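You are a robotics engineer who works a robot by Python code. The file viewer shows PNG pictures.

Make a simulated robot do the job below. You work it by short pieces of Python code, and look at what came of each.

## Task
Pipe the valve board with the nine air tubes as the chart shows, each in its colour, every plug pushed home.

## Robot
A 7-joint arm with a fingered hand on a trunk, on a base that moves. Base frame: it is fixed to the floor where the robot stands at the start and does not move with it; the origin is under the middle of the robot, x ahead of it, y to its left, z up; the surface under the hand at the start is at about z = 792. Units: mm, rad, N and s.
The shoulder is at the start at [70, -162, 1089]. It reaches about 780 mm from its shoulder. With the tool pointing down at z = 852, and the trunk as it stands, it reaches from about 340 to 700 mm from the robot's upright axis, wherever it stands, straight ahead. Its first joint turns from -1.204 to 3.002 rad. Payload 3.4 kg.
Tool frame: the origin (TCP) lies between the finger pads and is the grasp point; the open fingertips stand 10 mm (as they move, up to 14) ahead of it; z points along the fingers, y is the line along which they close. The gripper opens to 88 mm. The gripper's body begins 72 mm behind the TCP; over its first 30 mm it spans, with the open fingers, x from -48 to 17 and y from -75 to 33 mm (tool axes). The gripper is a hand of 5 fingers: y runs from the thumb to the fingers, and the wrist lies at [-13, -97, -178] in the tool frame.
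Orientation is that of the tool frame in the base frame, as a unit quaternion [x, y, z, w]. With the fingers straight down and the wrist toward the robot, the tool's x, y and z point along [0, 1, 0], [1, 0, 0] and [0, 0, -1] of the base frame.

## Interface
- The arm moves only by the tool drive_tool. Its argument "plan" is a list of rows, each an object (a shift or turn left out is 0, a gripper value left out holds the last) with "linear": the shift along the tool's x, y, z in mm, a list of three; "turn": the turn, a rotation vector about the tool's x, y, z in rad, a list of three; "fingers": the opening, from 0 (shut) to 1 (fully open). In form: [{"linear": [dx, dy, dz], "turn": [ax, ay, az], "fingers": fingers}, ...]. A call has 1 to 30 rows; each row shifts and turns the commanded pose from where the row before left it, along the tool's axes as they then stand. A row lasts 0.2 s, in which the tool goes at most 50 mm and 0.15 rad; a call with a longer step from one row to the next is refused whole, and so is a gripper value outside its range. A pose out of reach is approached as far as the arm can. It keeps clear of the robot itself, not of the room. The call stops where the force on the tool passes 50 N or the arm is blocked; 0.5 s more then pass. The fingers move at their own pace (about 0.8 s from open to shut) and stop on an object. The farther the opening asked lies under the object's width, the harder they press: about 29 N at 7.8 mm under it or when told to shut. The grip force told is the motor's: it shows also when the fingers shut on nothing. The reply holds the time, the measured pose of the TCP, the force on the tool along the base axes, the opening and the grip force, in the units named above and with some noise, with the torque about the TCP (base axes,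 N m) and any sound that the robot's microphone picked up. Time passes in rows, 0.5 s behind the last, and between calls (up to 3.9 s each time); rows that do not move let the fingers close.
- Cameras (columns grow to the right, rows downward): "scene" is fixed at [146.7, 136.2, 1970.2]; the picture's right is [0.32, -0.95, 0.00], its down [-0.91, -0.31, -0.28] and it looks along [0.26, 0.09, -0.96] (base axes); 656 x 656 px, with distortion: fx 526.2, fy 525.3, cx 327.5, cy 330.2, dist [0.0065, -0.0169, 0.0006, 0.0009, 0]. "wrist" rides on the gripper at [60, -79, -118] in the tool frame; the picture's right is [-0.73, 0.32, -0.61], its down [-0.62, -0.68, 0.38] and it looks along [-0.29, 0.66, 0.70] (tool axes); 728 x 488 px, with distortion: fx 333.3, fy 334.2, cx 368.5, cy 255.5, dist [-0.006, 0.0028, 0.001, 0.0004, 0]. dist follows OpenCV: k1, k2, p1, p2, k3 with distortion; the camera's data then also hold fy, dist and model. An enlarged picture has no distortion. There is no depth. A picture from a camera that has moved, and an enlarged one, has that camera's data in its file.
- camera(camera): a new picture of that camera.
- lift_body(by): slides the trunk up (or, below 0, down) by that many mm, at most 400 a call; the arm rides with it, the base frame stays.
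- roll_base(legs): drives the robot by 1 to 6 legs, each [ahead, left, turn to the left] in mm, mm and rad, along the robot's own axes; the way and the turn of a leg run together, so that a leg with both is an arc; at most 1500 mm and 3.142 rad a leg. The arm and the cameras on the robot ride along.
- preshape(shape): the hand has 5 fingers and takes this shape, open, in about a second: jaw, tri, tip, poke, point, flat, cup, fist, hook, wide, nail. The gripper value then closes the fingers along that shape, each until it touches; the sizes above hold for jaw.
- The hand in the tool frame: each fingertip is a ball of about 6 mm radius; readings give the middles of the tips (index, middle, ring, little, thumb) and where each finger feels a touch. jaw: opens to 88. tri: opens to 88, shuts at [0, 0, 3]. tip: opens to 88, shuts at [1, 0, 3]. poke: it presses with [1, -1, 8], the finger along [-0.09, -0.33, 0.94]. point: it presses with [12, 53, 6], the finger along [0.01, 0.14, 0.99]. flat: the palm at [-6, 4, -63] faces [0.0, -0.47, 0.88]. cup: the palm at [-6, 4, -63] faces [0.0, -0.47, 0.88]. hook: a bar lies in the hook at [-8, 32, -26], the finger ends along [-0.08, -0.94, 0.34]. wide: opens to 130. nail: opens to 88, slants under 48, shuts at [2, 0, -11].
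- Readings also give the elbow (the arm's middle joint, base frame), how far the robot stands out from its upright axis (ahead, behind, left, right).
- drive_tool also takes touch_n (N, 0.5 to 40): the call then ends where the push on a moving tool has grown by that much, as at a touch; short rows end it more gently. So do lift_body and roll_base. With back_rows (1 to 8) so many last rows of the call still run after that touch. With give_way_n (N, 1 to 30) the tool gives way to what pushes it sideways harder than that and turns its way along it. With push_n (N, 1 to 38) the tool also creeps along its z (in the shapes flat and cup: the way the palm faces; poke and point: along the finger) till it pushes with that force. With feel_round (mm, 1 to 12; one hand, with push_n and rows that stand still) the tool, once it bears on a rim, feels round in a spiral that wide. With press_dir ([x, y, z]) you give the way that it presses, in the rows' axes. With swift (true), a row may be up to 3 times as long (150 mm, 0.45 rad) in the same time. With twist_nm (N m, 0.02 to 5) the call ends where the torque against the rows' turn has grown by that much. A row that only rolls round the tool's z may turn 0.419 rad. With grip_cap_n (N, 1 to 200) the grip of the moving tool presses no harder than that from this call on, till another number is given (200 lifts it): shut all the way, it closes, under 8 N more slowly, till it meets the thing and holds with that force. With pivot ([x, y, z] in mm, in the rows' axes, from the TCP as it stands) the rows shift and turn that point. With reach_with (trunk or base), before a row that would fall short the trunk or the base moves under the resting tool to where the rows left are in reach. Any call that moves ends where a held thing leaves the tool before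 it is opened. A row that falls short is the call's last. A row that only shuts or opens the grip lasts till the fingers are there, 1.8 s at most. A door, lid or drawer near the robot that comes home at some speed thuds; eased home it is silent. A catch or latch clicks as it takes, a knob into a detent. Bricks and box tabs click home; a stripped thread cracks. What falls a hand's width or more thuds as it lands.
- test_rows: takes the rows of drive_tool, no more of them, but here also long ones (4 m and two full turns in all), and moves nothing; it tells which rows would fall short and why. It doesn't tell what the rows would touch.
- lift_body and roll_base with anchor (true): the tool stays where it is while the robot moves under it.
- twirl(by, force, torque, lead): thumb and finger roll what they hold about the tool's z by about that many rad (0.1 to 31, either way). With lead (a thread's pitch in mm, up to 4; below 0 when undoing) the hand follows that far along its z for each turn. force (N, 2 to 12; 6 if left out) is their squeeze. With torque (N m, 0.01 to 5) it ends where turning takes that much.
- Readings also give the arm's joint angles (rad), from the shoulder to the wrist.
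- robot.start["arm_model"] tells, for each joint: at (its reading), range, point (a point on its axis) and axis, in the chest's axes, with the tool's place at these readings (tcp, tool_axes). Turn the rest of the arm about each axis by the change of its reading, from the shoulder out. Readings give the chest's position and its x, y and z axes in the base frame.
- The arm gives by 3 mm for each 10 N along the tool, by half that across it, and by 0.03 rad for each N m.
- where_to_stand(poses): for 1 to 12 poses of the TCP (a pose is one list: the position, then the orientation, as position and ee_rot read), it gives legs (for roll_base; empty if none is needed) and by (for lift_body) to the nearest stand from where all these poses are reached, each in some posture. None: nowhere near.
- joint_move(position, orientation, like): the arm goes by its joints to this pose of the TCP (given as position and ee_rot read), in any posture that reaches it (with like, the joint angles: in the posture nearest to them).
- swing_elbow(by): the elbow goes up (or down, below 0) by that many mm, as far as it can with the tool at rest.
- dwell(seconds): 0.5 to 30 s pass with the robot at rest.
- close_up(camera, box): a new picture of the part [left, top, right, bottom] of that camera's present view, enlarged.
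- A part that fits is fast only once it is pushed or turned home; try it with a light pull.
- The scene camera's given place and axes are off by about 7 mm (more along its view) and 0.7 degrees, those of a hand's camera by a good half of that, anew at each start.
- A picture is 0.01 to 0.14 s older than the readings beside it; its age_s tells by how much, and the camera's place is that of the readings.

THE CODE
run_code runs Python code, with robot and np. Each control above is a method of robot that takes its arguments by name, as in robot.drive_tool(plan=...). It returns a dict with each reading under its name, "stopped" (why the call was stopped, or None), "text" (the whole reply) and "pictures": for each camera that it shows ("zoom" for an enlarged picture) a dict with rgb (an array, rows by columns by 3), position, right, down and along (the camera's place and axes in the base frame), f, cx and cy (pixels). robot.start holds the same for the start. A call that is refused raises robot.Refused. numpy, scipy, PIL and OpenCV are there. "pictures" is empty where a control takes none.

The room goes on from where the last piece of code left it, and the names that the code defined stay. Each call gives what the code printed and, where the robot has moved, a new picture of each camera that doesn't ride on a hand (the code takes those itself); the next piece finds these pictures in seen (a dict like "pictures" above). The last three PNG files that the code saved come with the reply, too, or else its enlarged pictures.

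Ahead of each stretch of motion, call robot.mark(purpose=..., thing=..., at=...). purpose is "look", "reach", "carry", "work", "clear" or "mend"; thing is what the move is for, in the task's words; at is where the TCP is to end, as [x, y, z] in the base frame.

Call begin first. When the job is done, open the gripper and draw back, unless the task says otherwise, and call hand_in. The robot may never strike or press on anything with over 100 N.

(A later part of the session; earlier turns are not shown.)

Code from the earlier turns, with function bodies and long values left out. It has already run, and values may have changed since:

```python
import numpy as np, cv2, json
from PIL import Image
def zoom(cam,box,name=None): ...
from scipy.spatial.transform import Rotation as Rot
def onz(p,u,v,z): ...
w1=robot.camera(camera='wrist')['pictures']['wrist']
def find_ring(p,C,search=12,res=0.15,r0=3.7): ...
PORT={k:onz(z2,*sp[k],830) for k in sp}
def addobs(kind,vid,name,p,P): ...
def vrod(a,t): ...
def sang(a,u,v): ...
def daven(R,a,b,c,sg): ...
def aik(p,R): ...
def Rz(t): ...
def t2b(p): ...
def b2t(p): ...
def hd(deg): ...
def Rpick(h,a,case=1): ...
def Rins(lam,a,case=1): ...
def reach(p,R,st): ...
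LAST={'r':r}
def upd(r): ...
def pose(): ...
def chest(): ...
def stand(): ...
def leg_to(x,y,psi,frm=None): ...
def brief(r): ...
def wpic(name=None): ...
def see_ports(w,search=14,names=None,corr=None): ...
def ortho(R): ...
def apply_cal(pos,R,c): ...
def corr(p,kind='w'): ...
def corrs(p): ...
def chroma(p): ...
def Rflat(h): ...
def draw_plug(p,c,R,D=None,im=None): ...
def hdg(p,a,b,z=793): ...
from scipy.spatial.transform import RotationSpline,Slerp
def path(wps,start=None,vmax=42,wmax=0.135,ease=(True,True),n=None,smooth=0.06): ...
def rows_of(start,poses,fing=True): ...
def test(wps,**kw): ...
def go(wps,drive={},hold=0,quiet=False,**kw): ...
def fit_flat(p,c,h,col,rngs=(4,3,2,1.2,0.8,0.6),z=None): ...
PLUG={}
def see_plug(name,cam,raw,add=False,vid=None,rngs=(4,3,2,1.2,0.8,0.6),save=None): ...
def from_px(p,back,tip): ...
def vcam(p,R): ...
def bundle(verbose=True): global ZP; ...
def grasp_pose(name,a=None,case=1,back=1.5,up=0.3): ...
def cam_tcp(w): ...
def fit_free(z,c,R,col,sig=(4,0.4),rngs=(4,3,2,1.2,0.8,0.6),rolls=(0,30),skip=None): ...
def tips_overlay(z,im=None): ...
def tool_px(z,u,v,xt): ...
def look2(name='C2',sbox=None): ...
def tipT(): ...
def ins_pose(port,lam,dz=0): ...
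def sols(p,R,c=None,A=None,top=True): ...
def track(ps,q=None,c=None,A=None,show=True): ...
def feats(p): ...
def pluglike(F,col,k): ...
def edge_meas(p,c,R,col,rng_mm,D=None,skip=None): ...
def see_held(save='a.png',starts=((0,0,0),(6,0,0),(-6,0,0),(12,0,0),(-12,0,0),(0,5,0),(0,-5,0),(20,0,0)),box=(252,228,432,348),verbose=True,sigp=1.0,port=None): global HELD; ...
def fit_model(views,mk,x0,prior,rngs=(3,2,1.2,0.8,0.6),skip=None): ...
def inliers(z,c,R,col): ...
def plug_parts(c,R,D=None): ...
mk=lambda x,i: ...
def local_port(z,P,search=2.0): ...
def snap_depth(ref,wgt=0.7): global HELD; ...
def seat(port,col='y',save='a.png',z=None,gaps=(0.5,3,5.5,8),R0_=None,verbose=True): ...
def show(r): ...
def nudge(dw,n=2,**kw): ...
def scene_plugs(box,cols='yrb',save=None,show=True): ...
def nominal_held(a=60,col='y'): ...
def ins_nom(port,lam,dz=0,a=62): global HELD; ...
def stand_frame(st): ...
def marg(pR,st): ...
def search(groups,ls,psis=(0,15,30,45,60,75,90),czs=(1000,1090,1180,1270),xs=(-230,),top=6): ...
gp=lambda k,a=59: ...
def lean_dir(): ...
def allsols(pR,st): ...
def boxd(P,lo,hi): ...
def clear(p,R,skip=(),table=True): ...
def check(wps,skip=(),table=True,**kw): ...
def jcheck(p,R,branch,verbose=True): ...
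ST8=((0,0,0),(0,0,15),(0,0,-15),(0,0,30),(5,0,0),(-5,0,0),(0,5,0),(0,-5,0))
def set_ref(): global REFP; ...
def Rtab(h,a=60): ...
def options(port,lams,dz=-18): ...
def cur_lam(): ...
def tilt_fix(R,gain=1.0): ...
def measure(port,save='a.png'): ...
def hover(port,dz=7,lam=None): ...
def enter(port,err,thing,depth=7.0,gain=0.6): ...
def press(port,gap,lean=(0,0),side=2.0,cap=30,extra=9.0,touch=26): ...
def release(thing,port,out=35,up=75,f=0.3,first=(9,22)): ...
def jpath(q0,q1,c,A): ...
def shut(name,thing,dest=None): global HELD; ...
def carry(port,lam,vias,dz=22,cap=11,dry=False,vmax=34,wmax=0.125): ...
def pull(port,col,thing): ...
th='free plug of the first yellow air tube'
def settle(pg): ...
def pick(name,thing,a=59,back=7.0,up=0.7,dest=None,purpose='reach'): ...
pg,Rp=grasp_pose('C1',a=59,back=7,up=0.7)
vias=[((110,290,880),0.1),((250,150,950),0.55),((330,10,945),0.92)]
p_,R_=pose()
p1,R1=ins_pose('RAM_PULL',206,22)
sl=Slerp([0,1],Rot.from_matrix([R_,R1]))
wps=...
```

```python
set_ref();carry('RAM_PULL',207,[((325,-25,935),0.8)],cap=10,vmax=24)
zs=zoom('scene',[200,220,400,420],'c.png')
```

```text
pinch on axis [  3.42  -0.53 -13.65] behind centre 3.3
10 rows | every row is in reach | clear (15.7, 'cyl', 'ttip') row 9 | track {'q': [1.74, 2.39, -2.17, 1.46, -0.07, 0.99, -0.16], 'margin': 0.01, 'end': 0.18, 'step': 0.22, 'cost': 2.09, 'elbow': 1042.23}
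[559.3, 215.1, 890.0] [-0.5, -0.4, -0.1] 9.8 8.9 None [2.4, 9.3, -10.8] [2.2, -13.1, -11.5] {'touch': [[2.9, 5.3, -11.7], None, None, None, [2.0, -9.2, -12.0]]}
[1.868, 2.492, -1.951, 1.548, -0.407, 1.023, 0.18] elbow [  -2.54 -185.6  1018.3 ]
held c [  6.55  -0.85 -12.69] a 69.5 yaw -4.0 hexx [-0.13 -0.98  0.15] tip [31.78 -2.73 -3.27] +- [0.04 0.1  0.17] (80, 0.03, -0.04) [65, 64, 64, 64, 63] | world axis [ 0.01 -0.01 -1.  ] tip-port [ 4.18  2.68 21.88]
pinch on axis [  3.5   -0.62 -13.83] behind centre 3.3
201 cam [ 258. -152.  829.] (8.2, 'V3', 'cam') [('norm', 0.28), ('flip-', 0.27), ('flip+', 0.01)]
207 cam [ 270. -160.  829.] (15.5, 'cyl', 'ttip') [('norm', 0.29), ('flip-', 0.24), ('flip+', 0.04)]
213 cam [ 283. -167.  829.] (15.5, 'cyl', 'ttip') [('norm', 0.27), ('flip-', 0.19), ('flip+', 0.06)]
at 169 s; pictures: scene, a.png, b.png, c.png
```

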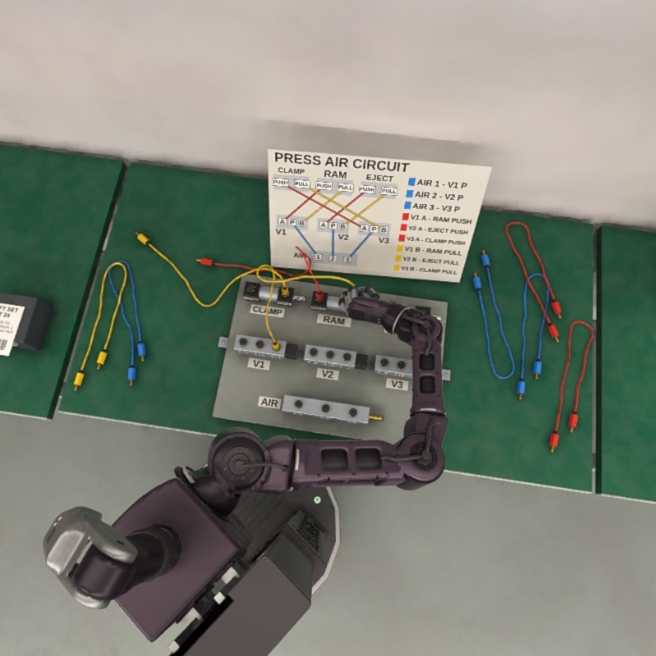

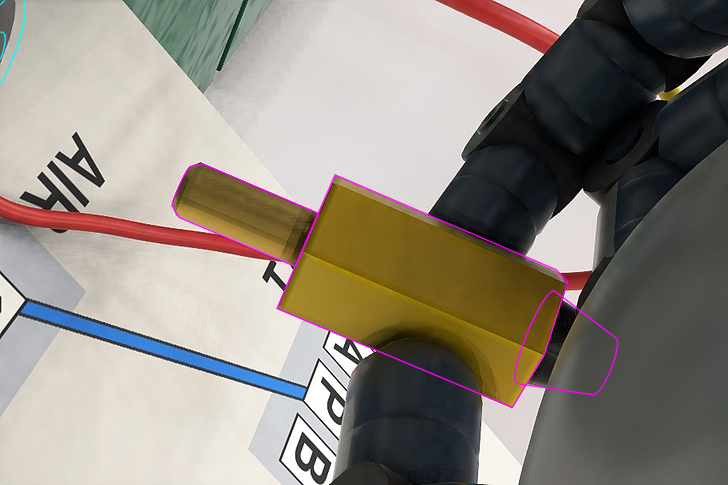

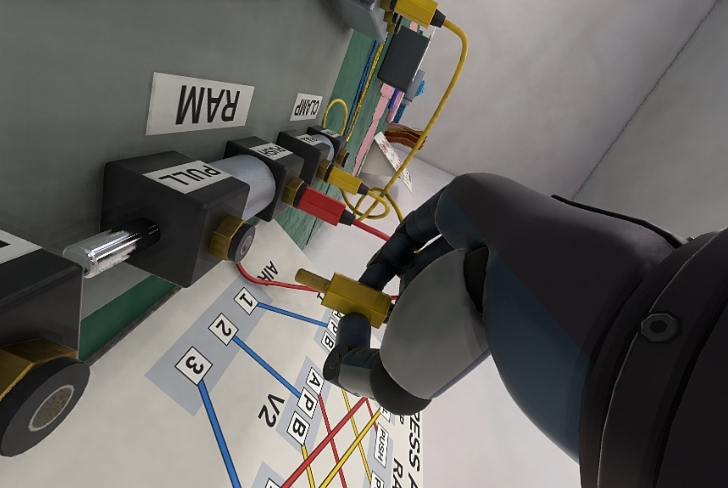

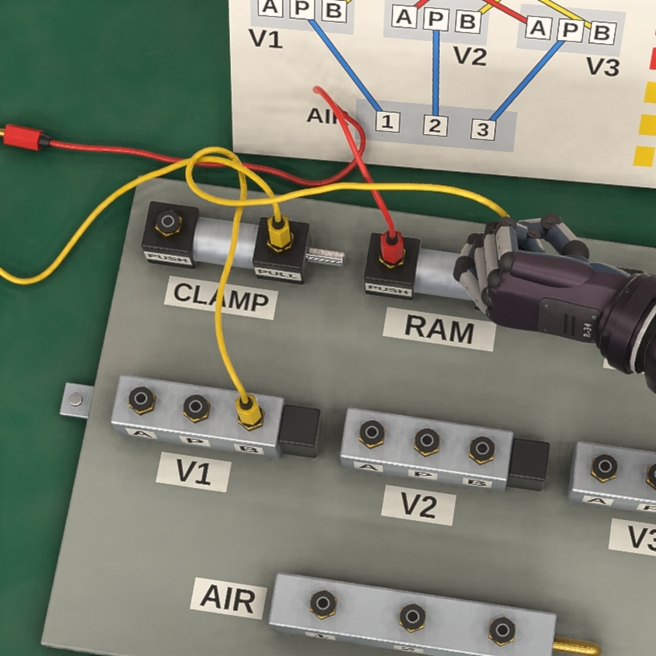

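```python
def insert(port,col,th,lam,cap=24):
    err=hover(port,7,lam)
    if np.linalg.norm(err[:2])>3.5:
        p0,R0p=pose();r=go([(p0-np.r_[err[:2],0],R0p)],vmax=4,quiet=True);err=measure(port)
    dep=enter(port,err,th)
    g,c,R=seat(port,col,save='b.png',gaps=(5,7,9,12,14))
    if not(dep>3.2 and g<11): print('NOT IN');return False
    r=press(port,g,np.degrees(-R[:2,2]),side=1.2,cap=cap,extra=10)
    if 'snap' in str(r.get('heard')): return pull(port,col,th)
    g,c,R=seat(port,col);print('NO SNAP');return False
th='free plug of the first yellow air tube into RAM PULL'
ok=insert('RAM_PULL','y',th,208,cap=22)
```

```text
held c [  6.67  -1.04 -12.99] a 69.6 yaw -3.8 hexx [-0.13 -0.98  0.17] tip [31.92 -2.83 -3.61] +- [0.01 0.01 0.02] (79, 0.01, -0.1) [73, 73, 73, 73, 73] | world axis [-0.01  0.   -1.  ] tip-port [-0.16 -0.8   6.64]
depth snap 0.4 ring [ 1.34 -0.25 -0.69] 5.4 tip error [-1.42 -0.34  7.36]
[554.2, 212.4, 862.6] [-0.4, 1.4, 2.8] 9.8 8.9 None [2.4, 9.3, -10.8] [0.7, -13.6, -12.2] {'touch': [[2.9, 6.3, -12.4], None, None, None, [0.4, -9.0, -11.6]]}
depth about 4.1
gap 9.9 lean of top (deg) [-1.84 -1.31] shift [ 0.28 -0.11] (61, 0.02, -0.12) [(57, 9.9), (54, 9.9), (54, 9.9), (53, 9.9)]
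[556.4, 213.1, 848.4] [-2.3, 2.3, 19.6] 22.2 8.5 None [2.4, 9.3, -10.8] [0.1, -11.0, -13.0] {'touch': [[2.9, 5.3, -12.2], None, None, None, [-0.8, -8.4, -11.5]], 'heard': 'snap'}
[557.2, 212.4, 851.2] [-2.6, 2.8, -2.8] 22.1 7.6 None [2.4, 9.3, -10.8] [1.4, -11.2, -12.9] {'touch': [[3.3, 6.3, -11.1], None, None, None, [1.7, -7.4, -11.9]]}
[555.8, 212.1, 853.0] [-2.0, 1.5, -6.9] 21.9 7.3 None [2.4, 9.3, -10.8] [2.4, -11.2, -11.0] {'touch': [[3.1, 6.1, -10.8], None, None, None, [1.1, -7.9, -12.1]]}
gap -0.9 lean of top (deg) [0.67 0.17] shift [ 1.46 -0.46] (42, 0.07, -0.04) [(31, -0.9), (31, -0.9), (30, -0.9), (26, -0.9)]
HOLDS
at 175 s; pictures: scene, b.png, a.png
```

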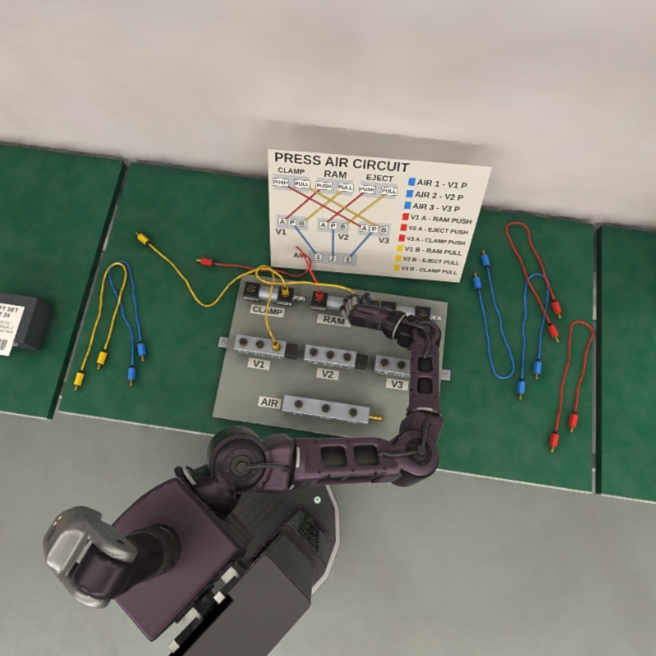

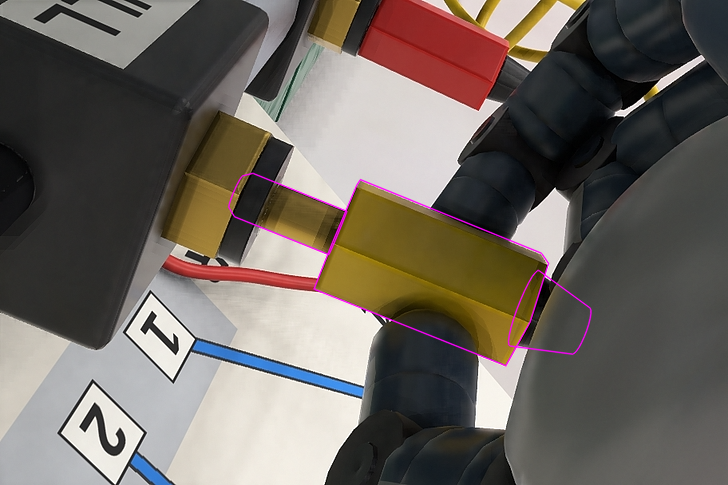

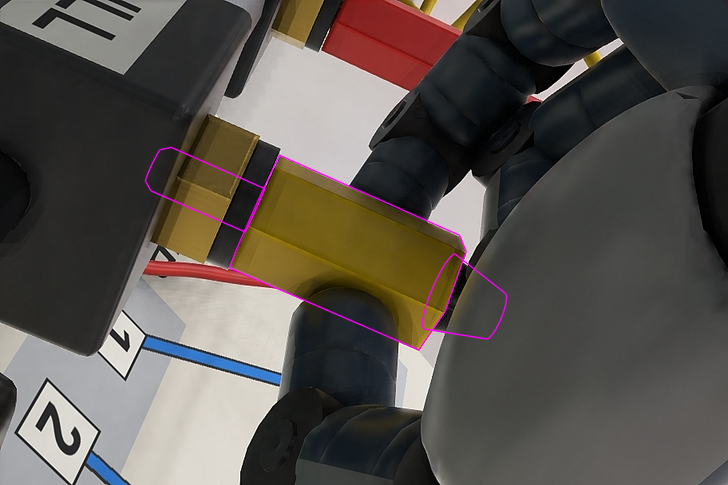

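```python
release('free plug of the first yellow air tube in RAM PULL','RAM_PULL',out=35,up=85)
found=scene_plugs([426,220,656,470],save='b.png')
```

```text
clear (21.1, 'V3', 'cam')
time: 179.2 | position: [528.2, 190.1, 939.1] | force: [0.8, 0.0, -0.1] | torque: [0.0, -0.03, 0.01] | opening: 26.9 | grip_force: 0.0 | joint angles: [1.616, 2.566, -1.852, 1.649, -0.195, 1.059, 0.113] | stopped: None
    joints allow a turn about the tool's z of : [3.142, -1.571]
0 r table [ 424.68 -517.82] hdg 200 (87, 0.09, 0.57) 130
1 r table [ 364.83 -512.08] hdg 206 (103, 0.09, 0.51) 154
2 r table [ 161.   -563.85] hdg 171 (111, 0.17, 0.64) 90
3 r table [ 110.93 -522.93] hdg 172 (111, 0.21, 0.61) 90
4 b table [ 519.68 -340.4 ] hdg 14 (89, 0.21, 0.71) 97
5 b table [ 456.87 -325.28] hdg 15 (87, 0.15, 0.68) 94
6 b table [ 270.5  -479.83] hdg 176 (85, 0.12, 0.45) 88
7 b table [ 217.9  -444.83] hdg 178 (90, 0.15, 0.43) 96
at 179 s; pictures: scene, b.png
```

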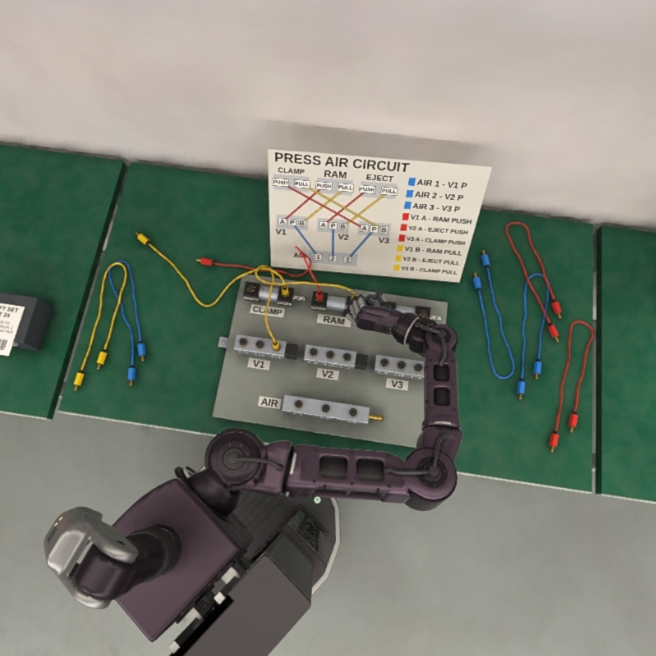

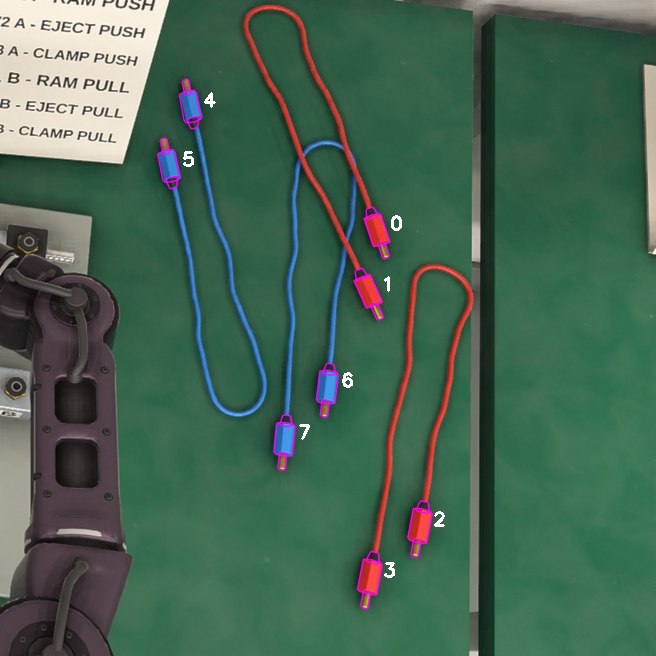

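```python
for k,i in dict(r1b=0,r1a=1,r2b=2,r2a=3,b1b=4,b1a=5,b2b=6,b2a=7).items():PLUG[k]=found[i]
X=(-232,)
for k,a in(('r1a',59),('r1a',72),('r1a',88),('r1b',75),('r1b',88)):
    print(k,a);_=search([[gp(k,a)]],range(-900,-450,50),psis=(45,60,75),czs=(960,1020,1090),xs=X,top=2)
for k,port in(('r2a','EJECT_PUSH'),('r2b','V2A'),('b2a','V2P'),('b2b','V3P'),('b2b','AIR3'),('r2a','V3A')):
    print(k,port);_=search([[gp(k)],[ins_nom(port,l,-16,a=66) for l in(208,220,235)]],range(-800,-250,50),psis=(45,60,75,90,105),czs=(1020,1090,1180),xs=X,top=3)
print('b1a',clear(*gp('b1a'),table=False),'b1b',clear(*gp('b1b'),table=False))
for port in('V3P','V2P'):_=search([[gp('b1a')],[ins_nom(port,l,-16,a=66) for l in(208,220,235)]],range(-400,250,50),psis=(0,15,30,45,60),czs=(1020,1090,1180),xs=X,top=3)
```

```text
r1a 59
(-1, (-232, -900, 45, 960), [(0, {})])
(-1, (-232, -900, 45, 1020), [(0, {})])
r1a 72
(0.01, (-232, -600, 60, 1090), [(0, {'norm': 0.01})])
(0.0, (-232, -650, 75, 1090), [(0, {'norm': 0.0})])
r1a 88
(0.44, (-232, -650, 75, 1090), [(0, {'flip': 0.32, 'norm': 0.44})])
(0.42, (-232, -750, 75, 1020), [(0, {'flip': 0.32, 'norm': 0.42})])
r1b 75
(-1, (-232, -900, 45, 960), [(0, {})])
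(-1, (-232, -900, 45, 1020), [(0, {})])
r1b 88
(0.19, (-232, -700, 75, 1020), [(0, {'flip': 0.15, 'norm': 0.19})])
(0.18, (-232, -650, 75, 1090), [(0, {'flip': 0.15, 'norm': 0.18})])
r2a EJECT_PUSH
(0.75, (-232, -400, 45, 1180), [(0, {'flip': 0.18, 'norm': 0.75}), (0, {'flip': 0.99, 'norm': 0.63})])
(0.68, (-232, -450, 60, 1180), [(0, {'flip': 0.43, 'norm': 0.68}), (1, {'flip': 0.99, 'norm': 0.99})])
(0.67, (-232, -450, 45, 1180), [(0, {'flip': 0.28, 'norm': 0.67}), (0, {'flip': 0.93, 'norm': 0.55})])
r2b V2A
(0.65, (-232, -450, 45, 1180), [(0, {'flip': 0.27, 'norm': 0.65}), (1, {'flip': 0.7, 'norm': 0.38})])
(0.62, (-232, -500, 60, 1180), [(0, {'flip': 0.34, 'norm': 0.62}), (0, {'flip': 0.72, 'norm': 0.02})])
(0.62, (-232, -450, 45, 1090), [(0, {'flip': 0.41, 'norm': 0.62}), (2, {'flip': 0.84, 'norm': 0.84})])
b2a V2P
(0.76, (-232, -550, 60, 1090), [(0, {'flip': 0.42, 'norm': 0.76}), (1, {'flip': 0.89, 'norm': 0.14})])
(0.75, (-232, -600, 75, 1090), [(0, {'flip': 0.51, 'norm': 0.75}), (1, {'flip': 0.87, 'norm': 0.16})])
(0.69, (-232, -600, 60, 1020), [(0, {'flip': 0.52, 'norm': 0.69}), (0, {'flip': 0.71, 'norm': 0.0})])
b2b V3P
(0.66, (-232, -700, 75, 1090), [(0, {'flip': 0.43, 'norm': 0.66}), (2, {'flip': 1.02, 'norm': 0.81})])
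(0.65, (-232, -750, 75, 1020), [(0, {'flip': 0.41, 'norm': 0.65}), (2, {'flip': 0.92, 'norm': 0.89})])
(0.64, (-232, -750, 75, 1090), [(0, {'flip': 0.5, 'norm': 0.64}), (1, {'flip': 0.91, 'norm': 0.14})])
b2b AIR3
(0.66, (-232, -700, 75, 1090), [(0, {'flip': 0.43, 'norm': 0.66}), (2, {'flip': 0.92, 'norm': 0.28})])
(0.65, (-232, -750, 75, 1020), [(0, {'flip': 0.41, 'norm': 0.65}), (1, {'flip': 0.75})])
(0.64, (-232, -700, 75, 1180), [(0, {'flip': 0.5, 'norm': 0.64}), (1, {'flip': 0.7, 'norm': 0.02})])
r2a V3A
(0.74, (-232, -400, 45, 1180), [(0, {'flip': 0.18, 'norm': 0.75}), (2, {'flip': 0.74, 'norm': 0.74})])
(0.68, (-232, -450, 60, 1180), [(0, {'flip': 0.43, 'norm': 0.68}), (2, {'flip': 0.71, 'norm': 0.71})])
(0.67, (-232, -450, 45, 1180), [(0, {'flip': 0.28, 'norm': 0.67}), (2, {'flip': 0.85, 'norm': 0.85})])
b1a (5.3, 'chart', 'tMCP') b1b (-13.7, 'chart', 'cam')
(0.59, (-232, 50, 15, 1090), [(0, {'flip': 0.59, 'norm': 0.48}), (0, {'flip': 0.53, 'norm': 0.59})])
(0.58, (-232, 0, 30, 1090), [(0, {'flip': 0.63, 'norm': 0.38}), (1, {'flip': 0.4, 'norm': 0.58})])
(0.57, (-232, -150, 45, 1180), [(0, {'flip': 0.57, 'norm': 0.49}), (2, {'flip': 0.49, 'norm': 0.59})])
(0.64, (-232, 0, 30, 1180), [(0, {'flip': 0.64, 'norm': 0.38}), (2, {'flip': 0.3, 'norm': 0.67})])
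(0.63, (-232, 0, 45, 1180), [(0, {'flip': 0.67, 'norm': 0.27}), (2, {'flip': 0.47, 'norm': 0.63})])
(0.59, (-232, -50, 45, 1180), [(0, {'flip': 0.74, 'norm': 0.29}), (2, {'flip': 0.35, 'norm': 0.59})])
at 179 s; pictures: none, as the robot has not moved
```

```python
G=[[gp('r2a')],[gp('r2b')],[gp('b2a')],[gp('b2b')]]+[[ins_nom(p,l,-16,a=66) for l in ls] for p,ls in(('EJECT_PUSH',(208,)),('V2A',(215,230)),('V2P',(215,230)),('AIR2',(180,215,245,270)))]
res=search(G,range(-650,-399,50),psis=(45,52,60,68),czs=(1090,1130,1170),xs=(-235,),top=4)
st=res[0][1]
for g in G:print([(s[0],s[1],s[2].round(1).tolist()) for s in allsols(g[0],st)])
im=robot.start['pictures']['scene'];print([b2t(onz(corrs(im),*q,780)).round() for q in[(652,255),(652,290),(655,400),(655,495)]])
Image.fromarray(cv2.resize(w1['rgb'][380:488,440:640],(800,432),interpolation=cv2.INTER_CUBIC)).save('a.png');print([b2t(onz(corr(w1),*q,780)).round() for q in[(540,440),(540,485),(575,485)]])
```

```text
(0.5, (-235, -550, 68, 1170), [(0, {'flip': 0.47, 'norm': 0.57}), (0, {'flip': 0.54, 'norm': 0.64}), (0, {'flip': 0.4, 'norm': 0.73}), (0, {'flip': 0.38, 'norm': 0.5}), (0, {'flip': 0.89, 'norm': 0.45}), (0, {'flip': 0.59, 'norm': 0.14}), (0, {'flip': 0.82, 'norm': 0.15}), (2, {'flip': 1.0, 'norm': 0.78})])
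(0.47, (-235, -500, 60, 1130), [(0, {'flip': 0.46, 'norm': 0.49}), (0, {'flip': 0.46, 'norm': 0.65}), (0, {'flip': 0.36, 'norm': 0.69}), (0, {'flip': 0.31, 'norm': 0.47}), (0, {'flip': 0.98, 'norm': 0.34}), (0, {'flip': 0.87, 'norm': 0.05}), (1, {'flip': 0.98, 'norm': 0.63}), (3, {'flip': 0.57, 'norm': 0.91})])
(0.46, (-235, -500, 52, 1130), [(0, {'flip': 0.44, 'norm': 0.47}), (0, {'flip': 0.37, 'norm': 0.71}), (0, {'flip': 0.52, 'norm': 0.65}), (0, {'flip': 0.37, 'norm': 0.46}), (0, {'flip': 0.98, 'norm': 0.36}), (0, {'flip': 0.72, 'norm': 0.06}), (0, {'flip': 0.89, 'norm': 0.07}), (2, {'flip': 0.93, 'norm': 0.71})])
(0.46, (-235, -500, 52, 1170), [(0, {'flip': 0.3, 'norm': 0.59}), (0, {'flip': 0.24, 'norm': 0.73}), (0, {'flip': 0.5, 'norm': 0.66}), (0, {'flip': 0.36, 'norm': 0.46}), (0, {'flip': 0.87, 'norm': 0.47}), (0, {'flip': 0.58, 'norm': 0.16}), (0, {'flip': 0.81, 'norm': 0.16}), (2, {'flip': 0.89, 'norm': 0.79})])
[('norm', 0.57, [-0.3, 1.7, -1.3, 1.9, 1.0, 0.6, 0.5]), ('flip-', 0.47, [0.2, 1.7, -1.7, 1.9, -2.3, -0.6, -2.5]), ('flip+', 0.18, [-0.9, 0.4, 0.7, 1.9, 1.7, -1.2, -0.7])]
[('norm', 0.64, [0.4, 1.7, -1.9, 1.7, 0.7, 0.8, 0.8]), ('flip-', 0.54, [-0.5, 1.7, -1.2, 1.7, -2.3, -0.9, -2.4]), ('flip+', 0.16, [-1.0, 0.6, 0.8, 1.7, 1.9, -1.2, -0.9])]
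[('norm', 0.73, [-0.0, 1.6, -1.0, 1.5, 0.1, 0.7, 1.5]), ('flip-', 0.05, [-1.1, 1.7, -0.1, 1.5, -2.8, -0.7, -1.8]), ('flip+', 0.4, [-0.7, 1.0, 0.4, 1.5, 2.1, -1.0, -0.9])]
[('norm', 0.5, [-0.5, 1.5, -0.5, 1.3, 0.0, 0.9, 1.6]), ('flip+', 0.38, [-0.8, 1.2, 0.2, 1.3, 2.4, -1.0, -1.2])]
[('norm', 0.44, [1.3, 1.0, -2.1, 1.3, 2.4, 0.5, -1.9]), ('flip-', 0.89, [1.0, 1.0, -1.6, 1.3, -0.6, -0.4, 0.9]), ('flip+', 0.89, [0.5, 0.9, -0.7, 1.3, 0.1, -0.3, -0.3])]
[('norm', 0.14, [1.4, 0.5, -2.2, 1.0, 2.7, 0.5, -2.0]), ('flip-', 0.59, [1.2, 0.5, -1.9, 1.0, -0.4, -0.5, 0.8]), ('flip+', 0.59, [0.8, 0.4, -0.8, 1.0, 0.0, -0.3, -0.5])]
[('norm', 0.15, [1.4, 0.6, -2.3, 1.3, 2.7, 0.7, -2.0]), ('flip-', 0.82, [1.1, 0.7, -1.7, 1.3, -0.4, -0.5, 0.6]), ('flip+', 0.82, [0.6, 0.5, -0.7, 1.3, 0.0, -0.4, -0.5])]
[('norm', 0.07, [1.5, 0.0, -2.5, 1.2, -2.6, 1.3, -2.0]), ('flip-', 0.16, [0.6, 0.1, -0.8, 1.2, -0.7, -1.3, 0.0]), ('flip+', 0.07, [1.5, 0.0, -2.5, 1.2, 0.6, -1.3, 1.1])]
[array([ 604., -750.,  780.]), array([ 510., -749.,  780.]), array([ 238., -751.,  780.]), array([  28., -748.,  780.])]
[array([ 292., -880.,  780.]), array([ 204., -862.,  780.]), array([  231., -1010.,   780.])]
at 179 s; pictures: a.png
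```

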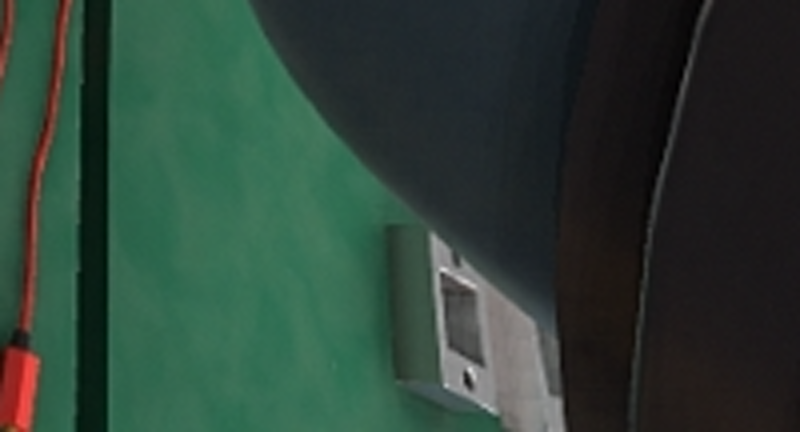

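```python
def rel_now(p,R,st):
    "pose that rides into (p,R) when the base goes from here to stand st (trunk as it is)"
    c,A=chest();c2,A2=stand_frame((st[0],st[1],st[2],c[2]));A=Rz(np.arctan2(A[1,0],A[0,0]));return c+A@A2.T@(p-c2),A@A2.T@R
def roll_to(x,y,psi):
    s=stand();dist=np.hypot(x-s[0],y-s[1]);n=int(min(6,max(1,np.ceil(np.sqrt(dist*abs(np.radians(psi-s[2]))/8/5)))));legs=[];f=s[:3]
    for i in range(1,n+1):
        t=s[:3]+(np.array([x,y,psi])-s[:3])*i/n;legs.append(leg_to(*t,frm=f));f=t
    r=upd(robot.roll_base(legs=legs));show(r);print('stand',stand());return r
ST=(-237,-520,60,1150);th='plug of the near right red air tube'
pg,Rp=gp('r2a');robot.mark(purpose='reach',thing=th,at=pg.tolist())
r=upd(robot.lift_body(by=55))
p1,R1=rel_now(pg+[40,0,190],Rp,ST);print(b2t(p1))
wps=[(p1,R1,0.33)]
if check(wps):
    r=go(wps,quiet=True);print(r['joint angles'],b2t(r['elbow']))
    roll_to(*ST[:3])
    w=wpic('a.png')
    wps=[(pg+[0,0,60],Rp,0.33),(pg+[0,0,10],Rp,0.33)];check(wps)
```

```text
[168.68 103.31 966.49]
16 rows | every row is in reach | clear (100.9, 'V1B', 'itip') row 15 | track {'q': [0.13, 2.37, -1.34, 2.16, 0.39, 0.86, 1.29], 'margin': 0.02, 'end': 0.19, 'step': 0.16, 'cost': 2.78, 'elbow': 1157.59}
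[0.269, 2.342, -1.377, 2.164, 0.251, 0.824, 1.424] [ 121.83  -61.59 1342.4 ]
[446.6, -309.7, 967.5] [0.3, -0.3, -0.3] 0.0 28.6 None [2.4, 20.0, -11.6] [1.4, -21.3, -12.4] {}
stand [-232.49 -515.69   60.03 1151.9 ]
7 rows | every row is in reach | clear (9.9, 'table', 'ttip') row 6 | track {'q': [0.54, 1.79, -1.84, 2.02, 0.39, 0.47, 1.0], 'margin': 0.25, 'end': 0.49, 'step': 0.12, 'cost': 0.6, 'elbow': 1182.62}
at 188 s; pictures: scene, a.png
```

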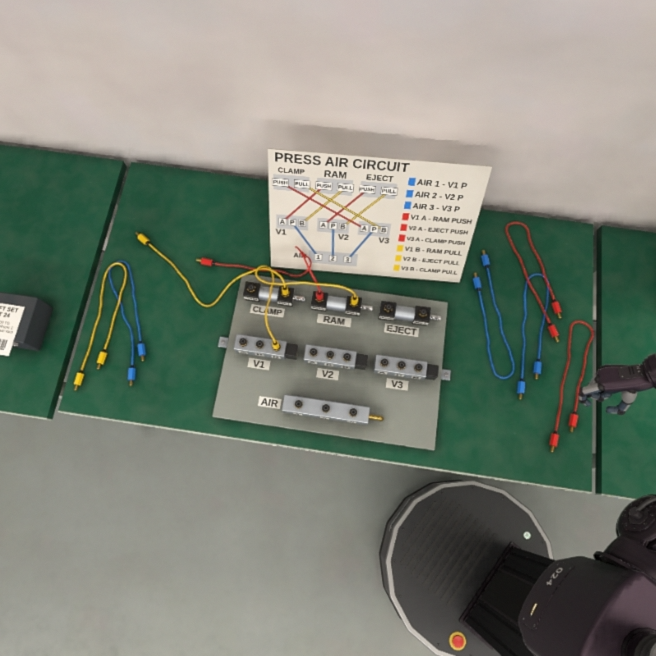

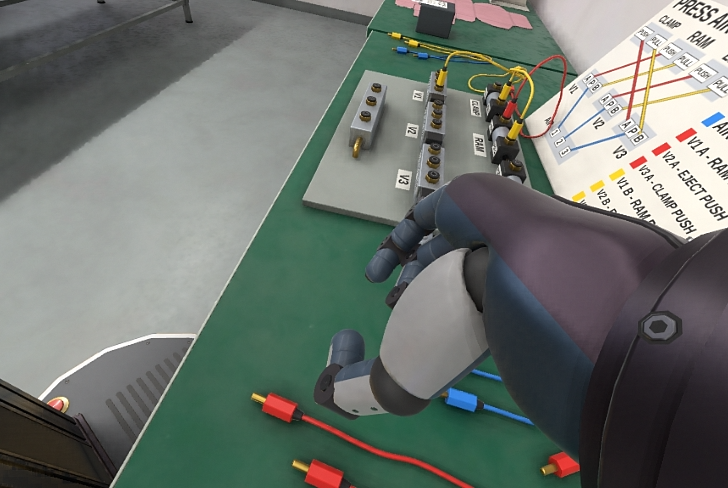

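```python
print(see_ports(w,corr=corr,search=6,names=['AIR1','AIR2','AIR3','V2A','V2P','V2B','V3A','V3P','V3B','EJECT_PUSH']))
bundle();ZP=787.0
print({k:PORT[k].round(1).tolist() for k in('AIR1','AIR2','AIR3')})
see_plug('r2a','wrist',w);see_plug('r2b','wrist',w)
pg,Rp=gp('r2a')
r=go([(pg+[0,0,60],Rp,0.33),(pg+[0,0,10],Rp,0.33)],quiet=True,hold=1)
pick('r2a',th,dest=ins_nom('EJECT_PUSH',208,-14)[0])
vias=[((120,-500,890),0.03),((230,-330,975),0.45),((320,-160,950),0.92)]
carry('EJECT_PUSH',208,vias,dry=True)
```

```text
{'AIR1': ([-0.3, -5.3], 0.92), 'AIR2': ([-0.5, -4.8], 0.92), 'AIR3': ([-0.4, -4.1], 0.92), 'V2A': ([-1.3, -3.6], 0.93), 'V2P': ([-1.3, -3.3], 0.94), 'V2B': ([-1.3, -3.3], 0.93), 'V3A': ([-1.2, -2.7], 0.92), 'V3P': ([-1.2, -2.4], 0.93), 'V3B': ([-1.2, -2.3], 0.92), 'EJECT_PUSH': ([-1.6, -3.1], 0.93)}
rms mm 0.06670535971185347 max 0.28790707518023934
w [4.41 1.43 0.31] [ 0.25 -0.19 -0.12] +- [0.34 0.39 0.38] [0.06 0.06 0.05]
s [-2.59  1.5  -6.88] [-0.3  -0.34  0.46] ZP 787.2811580414755 0.5827230717666014
CLAMP_PUSH [501.24 438.83 838.13] [0.37 0.35 0.4 ]
EJECT_PULL [574.86  45.82 838.12] [0.49 0.44 0.4 ]
V1A [374.67 408.92 838.11] [0.29 0.32 0.35]
V2P [411.1  214.42 838.12] [0.31 0.31 0.35]
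V3B [447.6   19.81 838.11] [0.35 0.39 0.35]
AIR2 [294.67 184.54 838.19] [0.4  0.49 0.47]
view corr [0.16 0.13 0.12 0.27 0.31 0.1  0.11]
{'AIR1': [283.7, 243.3, 838.2], 'AIR2': [294.7, 184.5, 838.2], 'AIR3': [305.7, 125.5, 838.2]}
r2a wrist [ 400.72 -316.75  787.  ] -178.6 d [-0.55 -2.45] -0.4 (112, 0.02, -0.02)
r2b wrist [ 457.32 -348.24  787.  ] -178.6 d [-0.42 -2.44] -0.1 (100, 0.03, -0.04)
r2a wrist [ 402.26 -315.6   787.  ] -178.7 d [1.54 1.15] -0.1 (105, 0.09, 0.03)
[406.2, -314.0, 778.9] [0.0, 0.3, 0.3] 0.0 28.6 None [2.4, 20.0, -11.6] [1.4, -21.3, -12.4] {}
off [1.4  1.25 1.71]
[405.3, -314.7, 776.4] [0.2, 0.9, 2.2] 0.1 28.6 stopped in row 1: the force on the tool changed by as much as was asked; the commanded pose now lies on the row's line, as far along as the tool got [2.4, 20.0, -11.6] [1.4, -21.3, -12.4] {'touch': [None, [-8.2, 0.8, -19.5], None, None, [-2.6, -22.7, -5.0]], 'stopped in row 1': "the force on the tool changed by as much as was asked; the commanded pose now lies on the row's line, as far along as the tool got"}
[405.2, -314.4, 776.7] [0.7, -0.2, -0.7] 3.2 10.4 None [3.8, 9.8, -10.6] [1.4, -15.2, -10.7] {'mean force': [0.24, 0.0, 0.88], 'touch': [[3.1, 6.1, -12.5], None, None, None, [1.9, -9.5, -10.2]]}
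[406.6, -315.1, 790.1] [0.0, 0.6, -0.9] 3.8 10.3 None [3.2, 8.8, -10.3] [2.0, -14.6, -12.1] {'touch': [[2.5, 5.5, -11.6], None, None, None, [0.2, -10.3, -10.0]]}
held c [ 9.99 -2.59 -9.81] a 61.4 yaw -1.6 hexx [ 0.34 -0.66 -0.67] tip [33.69 -3.37  3.1 ] +- [0.01 0.05 0.08] (83, 0.02, -0.08) [77, 77, 77, 77, 76] | world axis [-1.   -0.05  0.04]
pinch on axis [  3.5   -2.38 -13.34] behind centre 7.4
deeper than the tips by 2.1
21 rows | every row is in reach | clear (20.2, 'cyl', 'ttip') row 20 | track {'q': [0.6, 0.82, -0.73, 1.42, 0.43, -0.36, -0.64], 'margin': 0.17, 'end': 0.97, 'step': 0.27, 'cost': 4.34, 'elbow': 977.58}
[ 0.37  1.84 -1.68  2.06  0.47  0.48  0.95] 0.45 [ 194.36 -709.05 1199.22]
[ 0.02  2.19 -1.16  2.32  0.78  0.45  0.78] 0.19 [ 176.28 -663.39 1308.28]
[ 0.02  2.19 -0.68  2.31  1.02  0.1   0.55] 0.21 [ 176.85 -651.84 1316.09]
[ 0.34  1.42 -0.41  2.15  0.97 -0.75 -0.12] 0.36 [ 225.83 -650.03 1103.59]
[ 0.58  1.   -0.61  1.78  0.57 -0.66 -0.54] 0.74 [ 216.82 -558.88 1010.86]
[ 0.64  0.87 -0.71  1.52  0.5  -0.47 -0.67] 0.95 [ 206.99 -523.34  992.03]
max step 0.2961424825703163
at 196 s; pictures: scene, a.png
```

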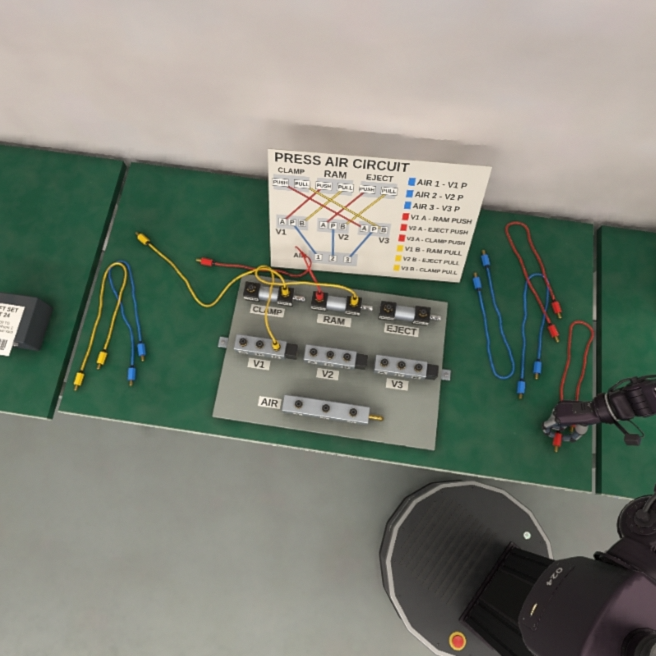

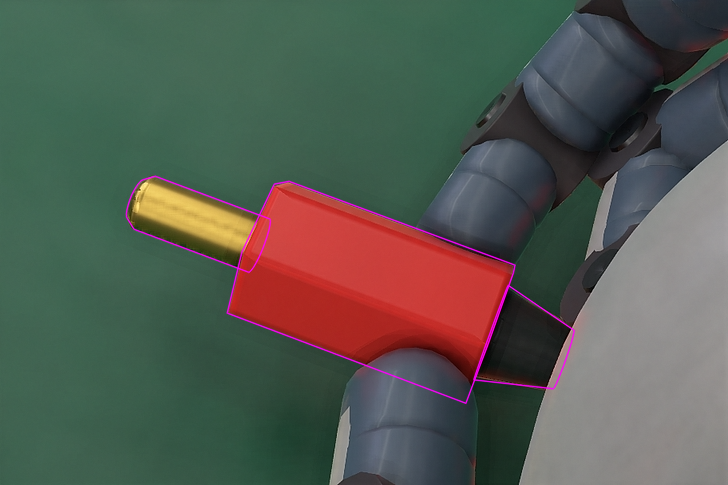

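```python
vias=[((130,-505,890),0.03),((270,-340,965),0.3),((340,-170,945),0.8)]
carry('EJECT_PUSH',204,vias,cap=20)
zs=zoom('scene',[356,220,656,520],'c.png')
```

```text
22 rows | every row is in reach | clear (20.2, 'cyl', 'ttip') row 21 | track {'q': [0.49, 0.69, -0.47, 1.44, -2.74, 0.49, 2.34], 'margin': 0.1, 'end': 0.12, 'step': 0.27, 'cost': 5.03, 'elbow': 945.0}
[569.9, 134.7, 890.3] [-0.5, -0.3, -0.4] 8.5 8.1 None [2.8, 8.3, -11.0] [2.9, -12.5, -11.2] {'touch': [[2.6, 4.7, -10.5], None, None, None, [3.0, -9.2, -11.0]]}
[0.555, 0.766, -0.532, 1.538, -2.735, 0.586, 2.429] elbow [ 188.71 -512.41  966.1 ]
held c [10.79 -1.68 -9.51] a 67.0 yaw 2.2 hexx [ 0.29 -0.74 -0.61] tip [35.62 -0.63  1.04] +- [0.01 0.05 0.08] (98, 0.02, -0.12) [89, 88, 88, 88, 87] | world axis [-0.11 -0.01 -0.99] tip-port [-2.75  1.56 18.66]
pinch on axis [  3.04  -2.01 -12.81] behind centre 8.4
198 cam [ 256. -232.  848.] (13.7, 'V3', 'cam') [('norm', 0.09), ('flip-', 0.87), ('flip+', 0.87)]
204 cam [ 269. -240.  848.] (20.1, 'cyl', 'iDIP') [('norm', 0.24), ('flip-', 1.0), ('flip+', 1.0)]
210 cam [ 282. -248.  848.] (20.1, 'cyl', 'iDIP') [('norm', 0.43), ('flip-', 0.98), ('flip+', 0.98)]
at 202 s; pictures: scene, a.png, b.png, c.png
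```

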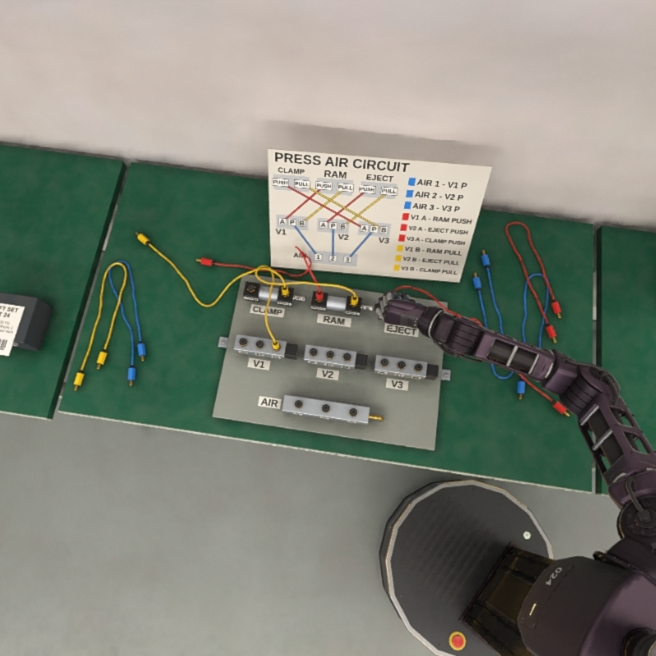

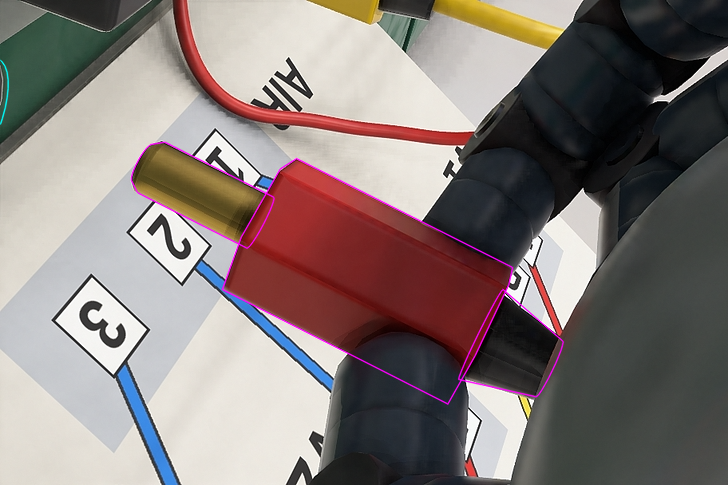

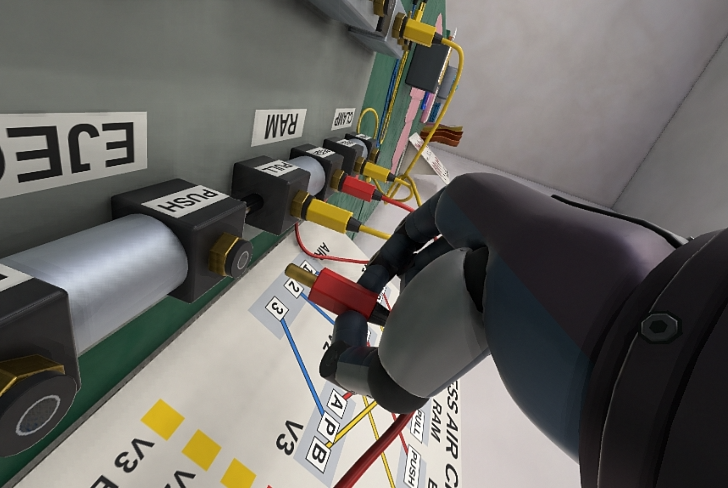

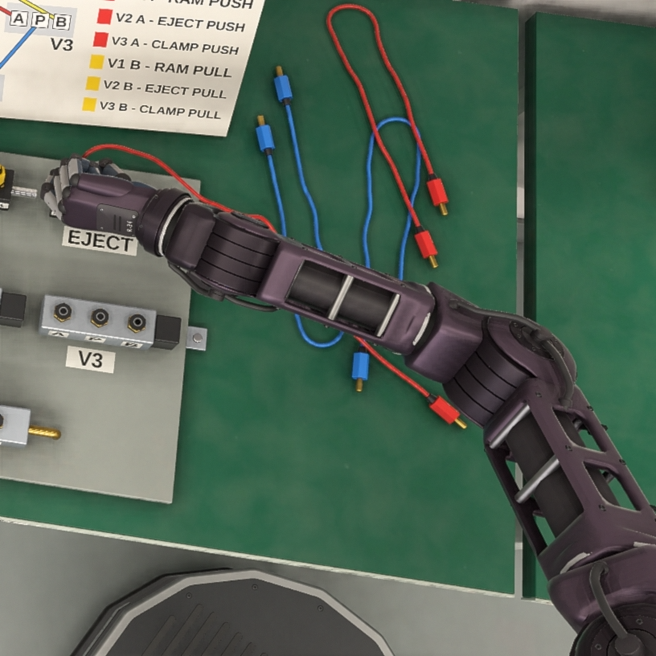

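```python
port='EJECT_PUSH';th='plug of the near right red air tube into EJECT PUSH'
if check([ins_pose(port,205,7),ins_pose(port,205,-24)],skip=(port,),table=False):
    ok=insert(port,'r',th,205,cap=26)
```

```text
4 rows | every row is in reach | clear (14.1, 'cyl', 'iDIP') row 3 | track {'q': [0.43, 0.64, -0.39, 1.44, -2.74, 0.45, 2.13], 'margin': 0.12, 'end': 0.12, 'step': 0.17, 'cost': 0.45, 'elbow': 931.97}
held c [10.73 -1.53 -9.31] a 67.0 yaw 2.1 hexx [ 0.29 -0.74 -0.61] tip [35.56 -0.54  1.24] +- [0.   0.01 0.02] (98, 0.02, -0.12) [88, 87, 87, 87, 87] | world axis [ 0.  0. -1.] tip-port [4.31 1.39 5.08]
depth snap -0.3 ring [ 0.42 -0.1  -0.22] 7.3 tip error [3.83 1.35 5.29]
held c [10.72 -1.51 -9.27] a 67.1 yaw 2.1 hexx [ 0.29 -0.74 -0.61] tip [35.58 -0.52  1.23] +- [0.   0.01 0.02] (98, 0.02, -0.12) [89, 89, 89, 89, 89] | world axis [-0.  0. -1.] tip-port [-0.99 -0.5   5.42]
depth snap -0.3 ring [ 0.26 -0.06 -0.14] 7.3 tip error [-1.33 -0.62  5.56]
[570.3, 133.2, 869.0] [0.4, 1.0, -0.2] 14.4 7.7 stopped in row 6: the force on the tool changed by as much as was asked; the commanded pose now lies on the row's line, as far along as the tool got [7.4, 8.7, -10.9] [0.7, -11.7, -12.3] {'touch': [[6.2, 4.8, -10.7], None, None, None, [1.6, -8.1, -11.2]], 'stopped in row 6': "the force on the tool changed by as much as was asked; the commanded pose now lies on the row's line, as far along as the tool got"}
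depth about 3.1
gap 4.1 lean of top (deg) [-12.05  -6.05] shift [ 1.42 -0.72] (41, 0.11, 0.14) [(21, 4.1), (11, 10.9), (9, 7.8), (9, 8.6)]
NOT IN
at 207 s; pictures: scene, a.png, b.png
```

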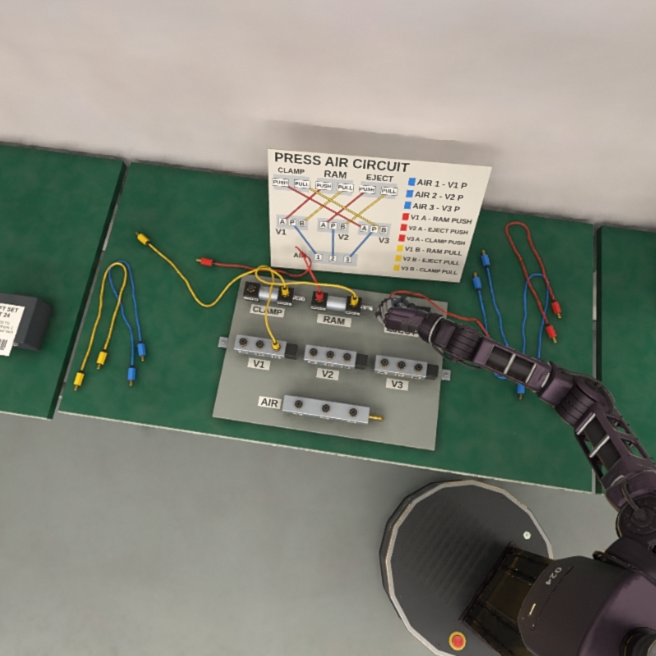

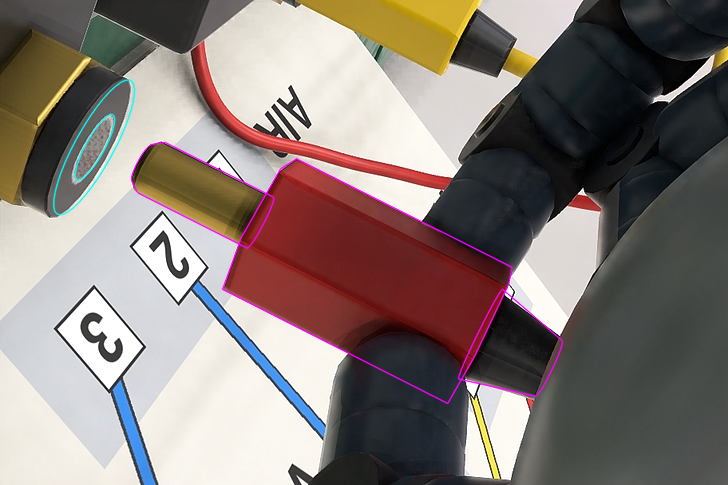

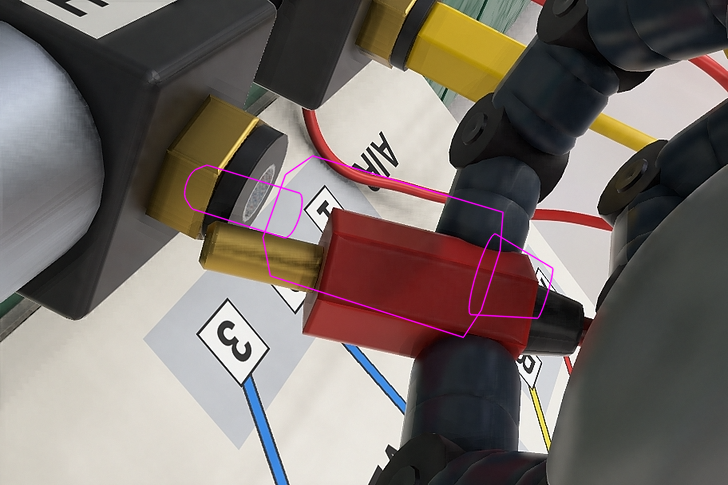

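```python
p0,R0p=pose();robot.mark(purpose='mend',thing=th,at=(p0+[0,0,10]).tolist())
r=go([(p0+[0,0,10],R0p)],vmax=5,quiet=True,drive=dict(grip_cap_n=16));show(r)
WIDE=tuple((p,y,0) for p in(-20,-10,0,10) for y in(-20,-10,0,10))
z=see_held('a.png',starts=WIDE,sigp=2.5,port=port);z=see_held('a.png',starts=ST8,sigp=2.5,port=port);set_ref();options(port,(200,207,214))
```

```text
[567.7, 132.7, 879.1] [-0.7, -0.8, 0.2] 7.8 7.6 None [2.7, 7.6, -10.0] [3.8, -13.3, -11.5] {'touch': [[3.4, 5.2, -11.2], None, None, None, [2.3, -9.3, -11.1]]}
held c [10.87 -1.28 -9.54] a 67.8 yaw 2.5 hexx [ 0.29 -0.72 -0.63] tip [35.84 -0.08  0.67] +- [0.   0.   0.01] (98, 0.01, -0.11) [92, 92, 92, 92, 92] | world axis [-0.02 -0.   -1.  ] tip-port [-0.63 -0.76  7.16]
held c [10.88 -1.31 -9.58] a 67.7 yaw 2.6 hexx [ 0.29 -0.72 -0.63] tip [35.84 -0.09  0.66] +- [0.   0.01 0.01] (97, 0.01, -0.11) [92, 92, 92, 92, 92] | world axis [-0.02 -0.   -1.  ] tip-port [-0.64 -0.78  7.17]
pinch on axis [  3.    -1.69 -12.81] behind centre 8.5
200 cam [ 261. -235.  847.] (16.7, 'V3', 'cam') [('norm', 0.14), ('flip-', 0.91), ('flip+', 0.91)]
207 cam [ 276. -245.  847.] (20.0, 'cyl', 'iDIP') [('norm', 0.34), ('flip-', 1.0), ('flip+', 1.0)]
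214 cam [ 291. -252.  847.] (20.0, 'cyl', 'iDIP') [('norm', 0.64), ('flip-', 0.95), ('flip+', 0.95)]
at 208 s; pictures: scene, a.png
```

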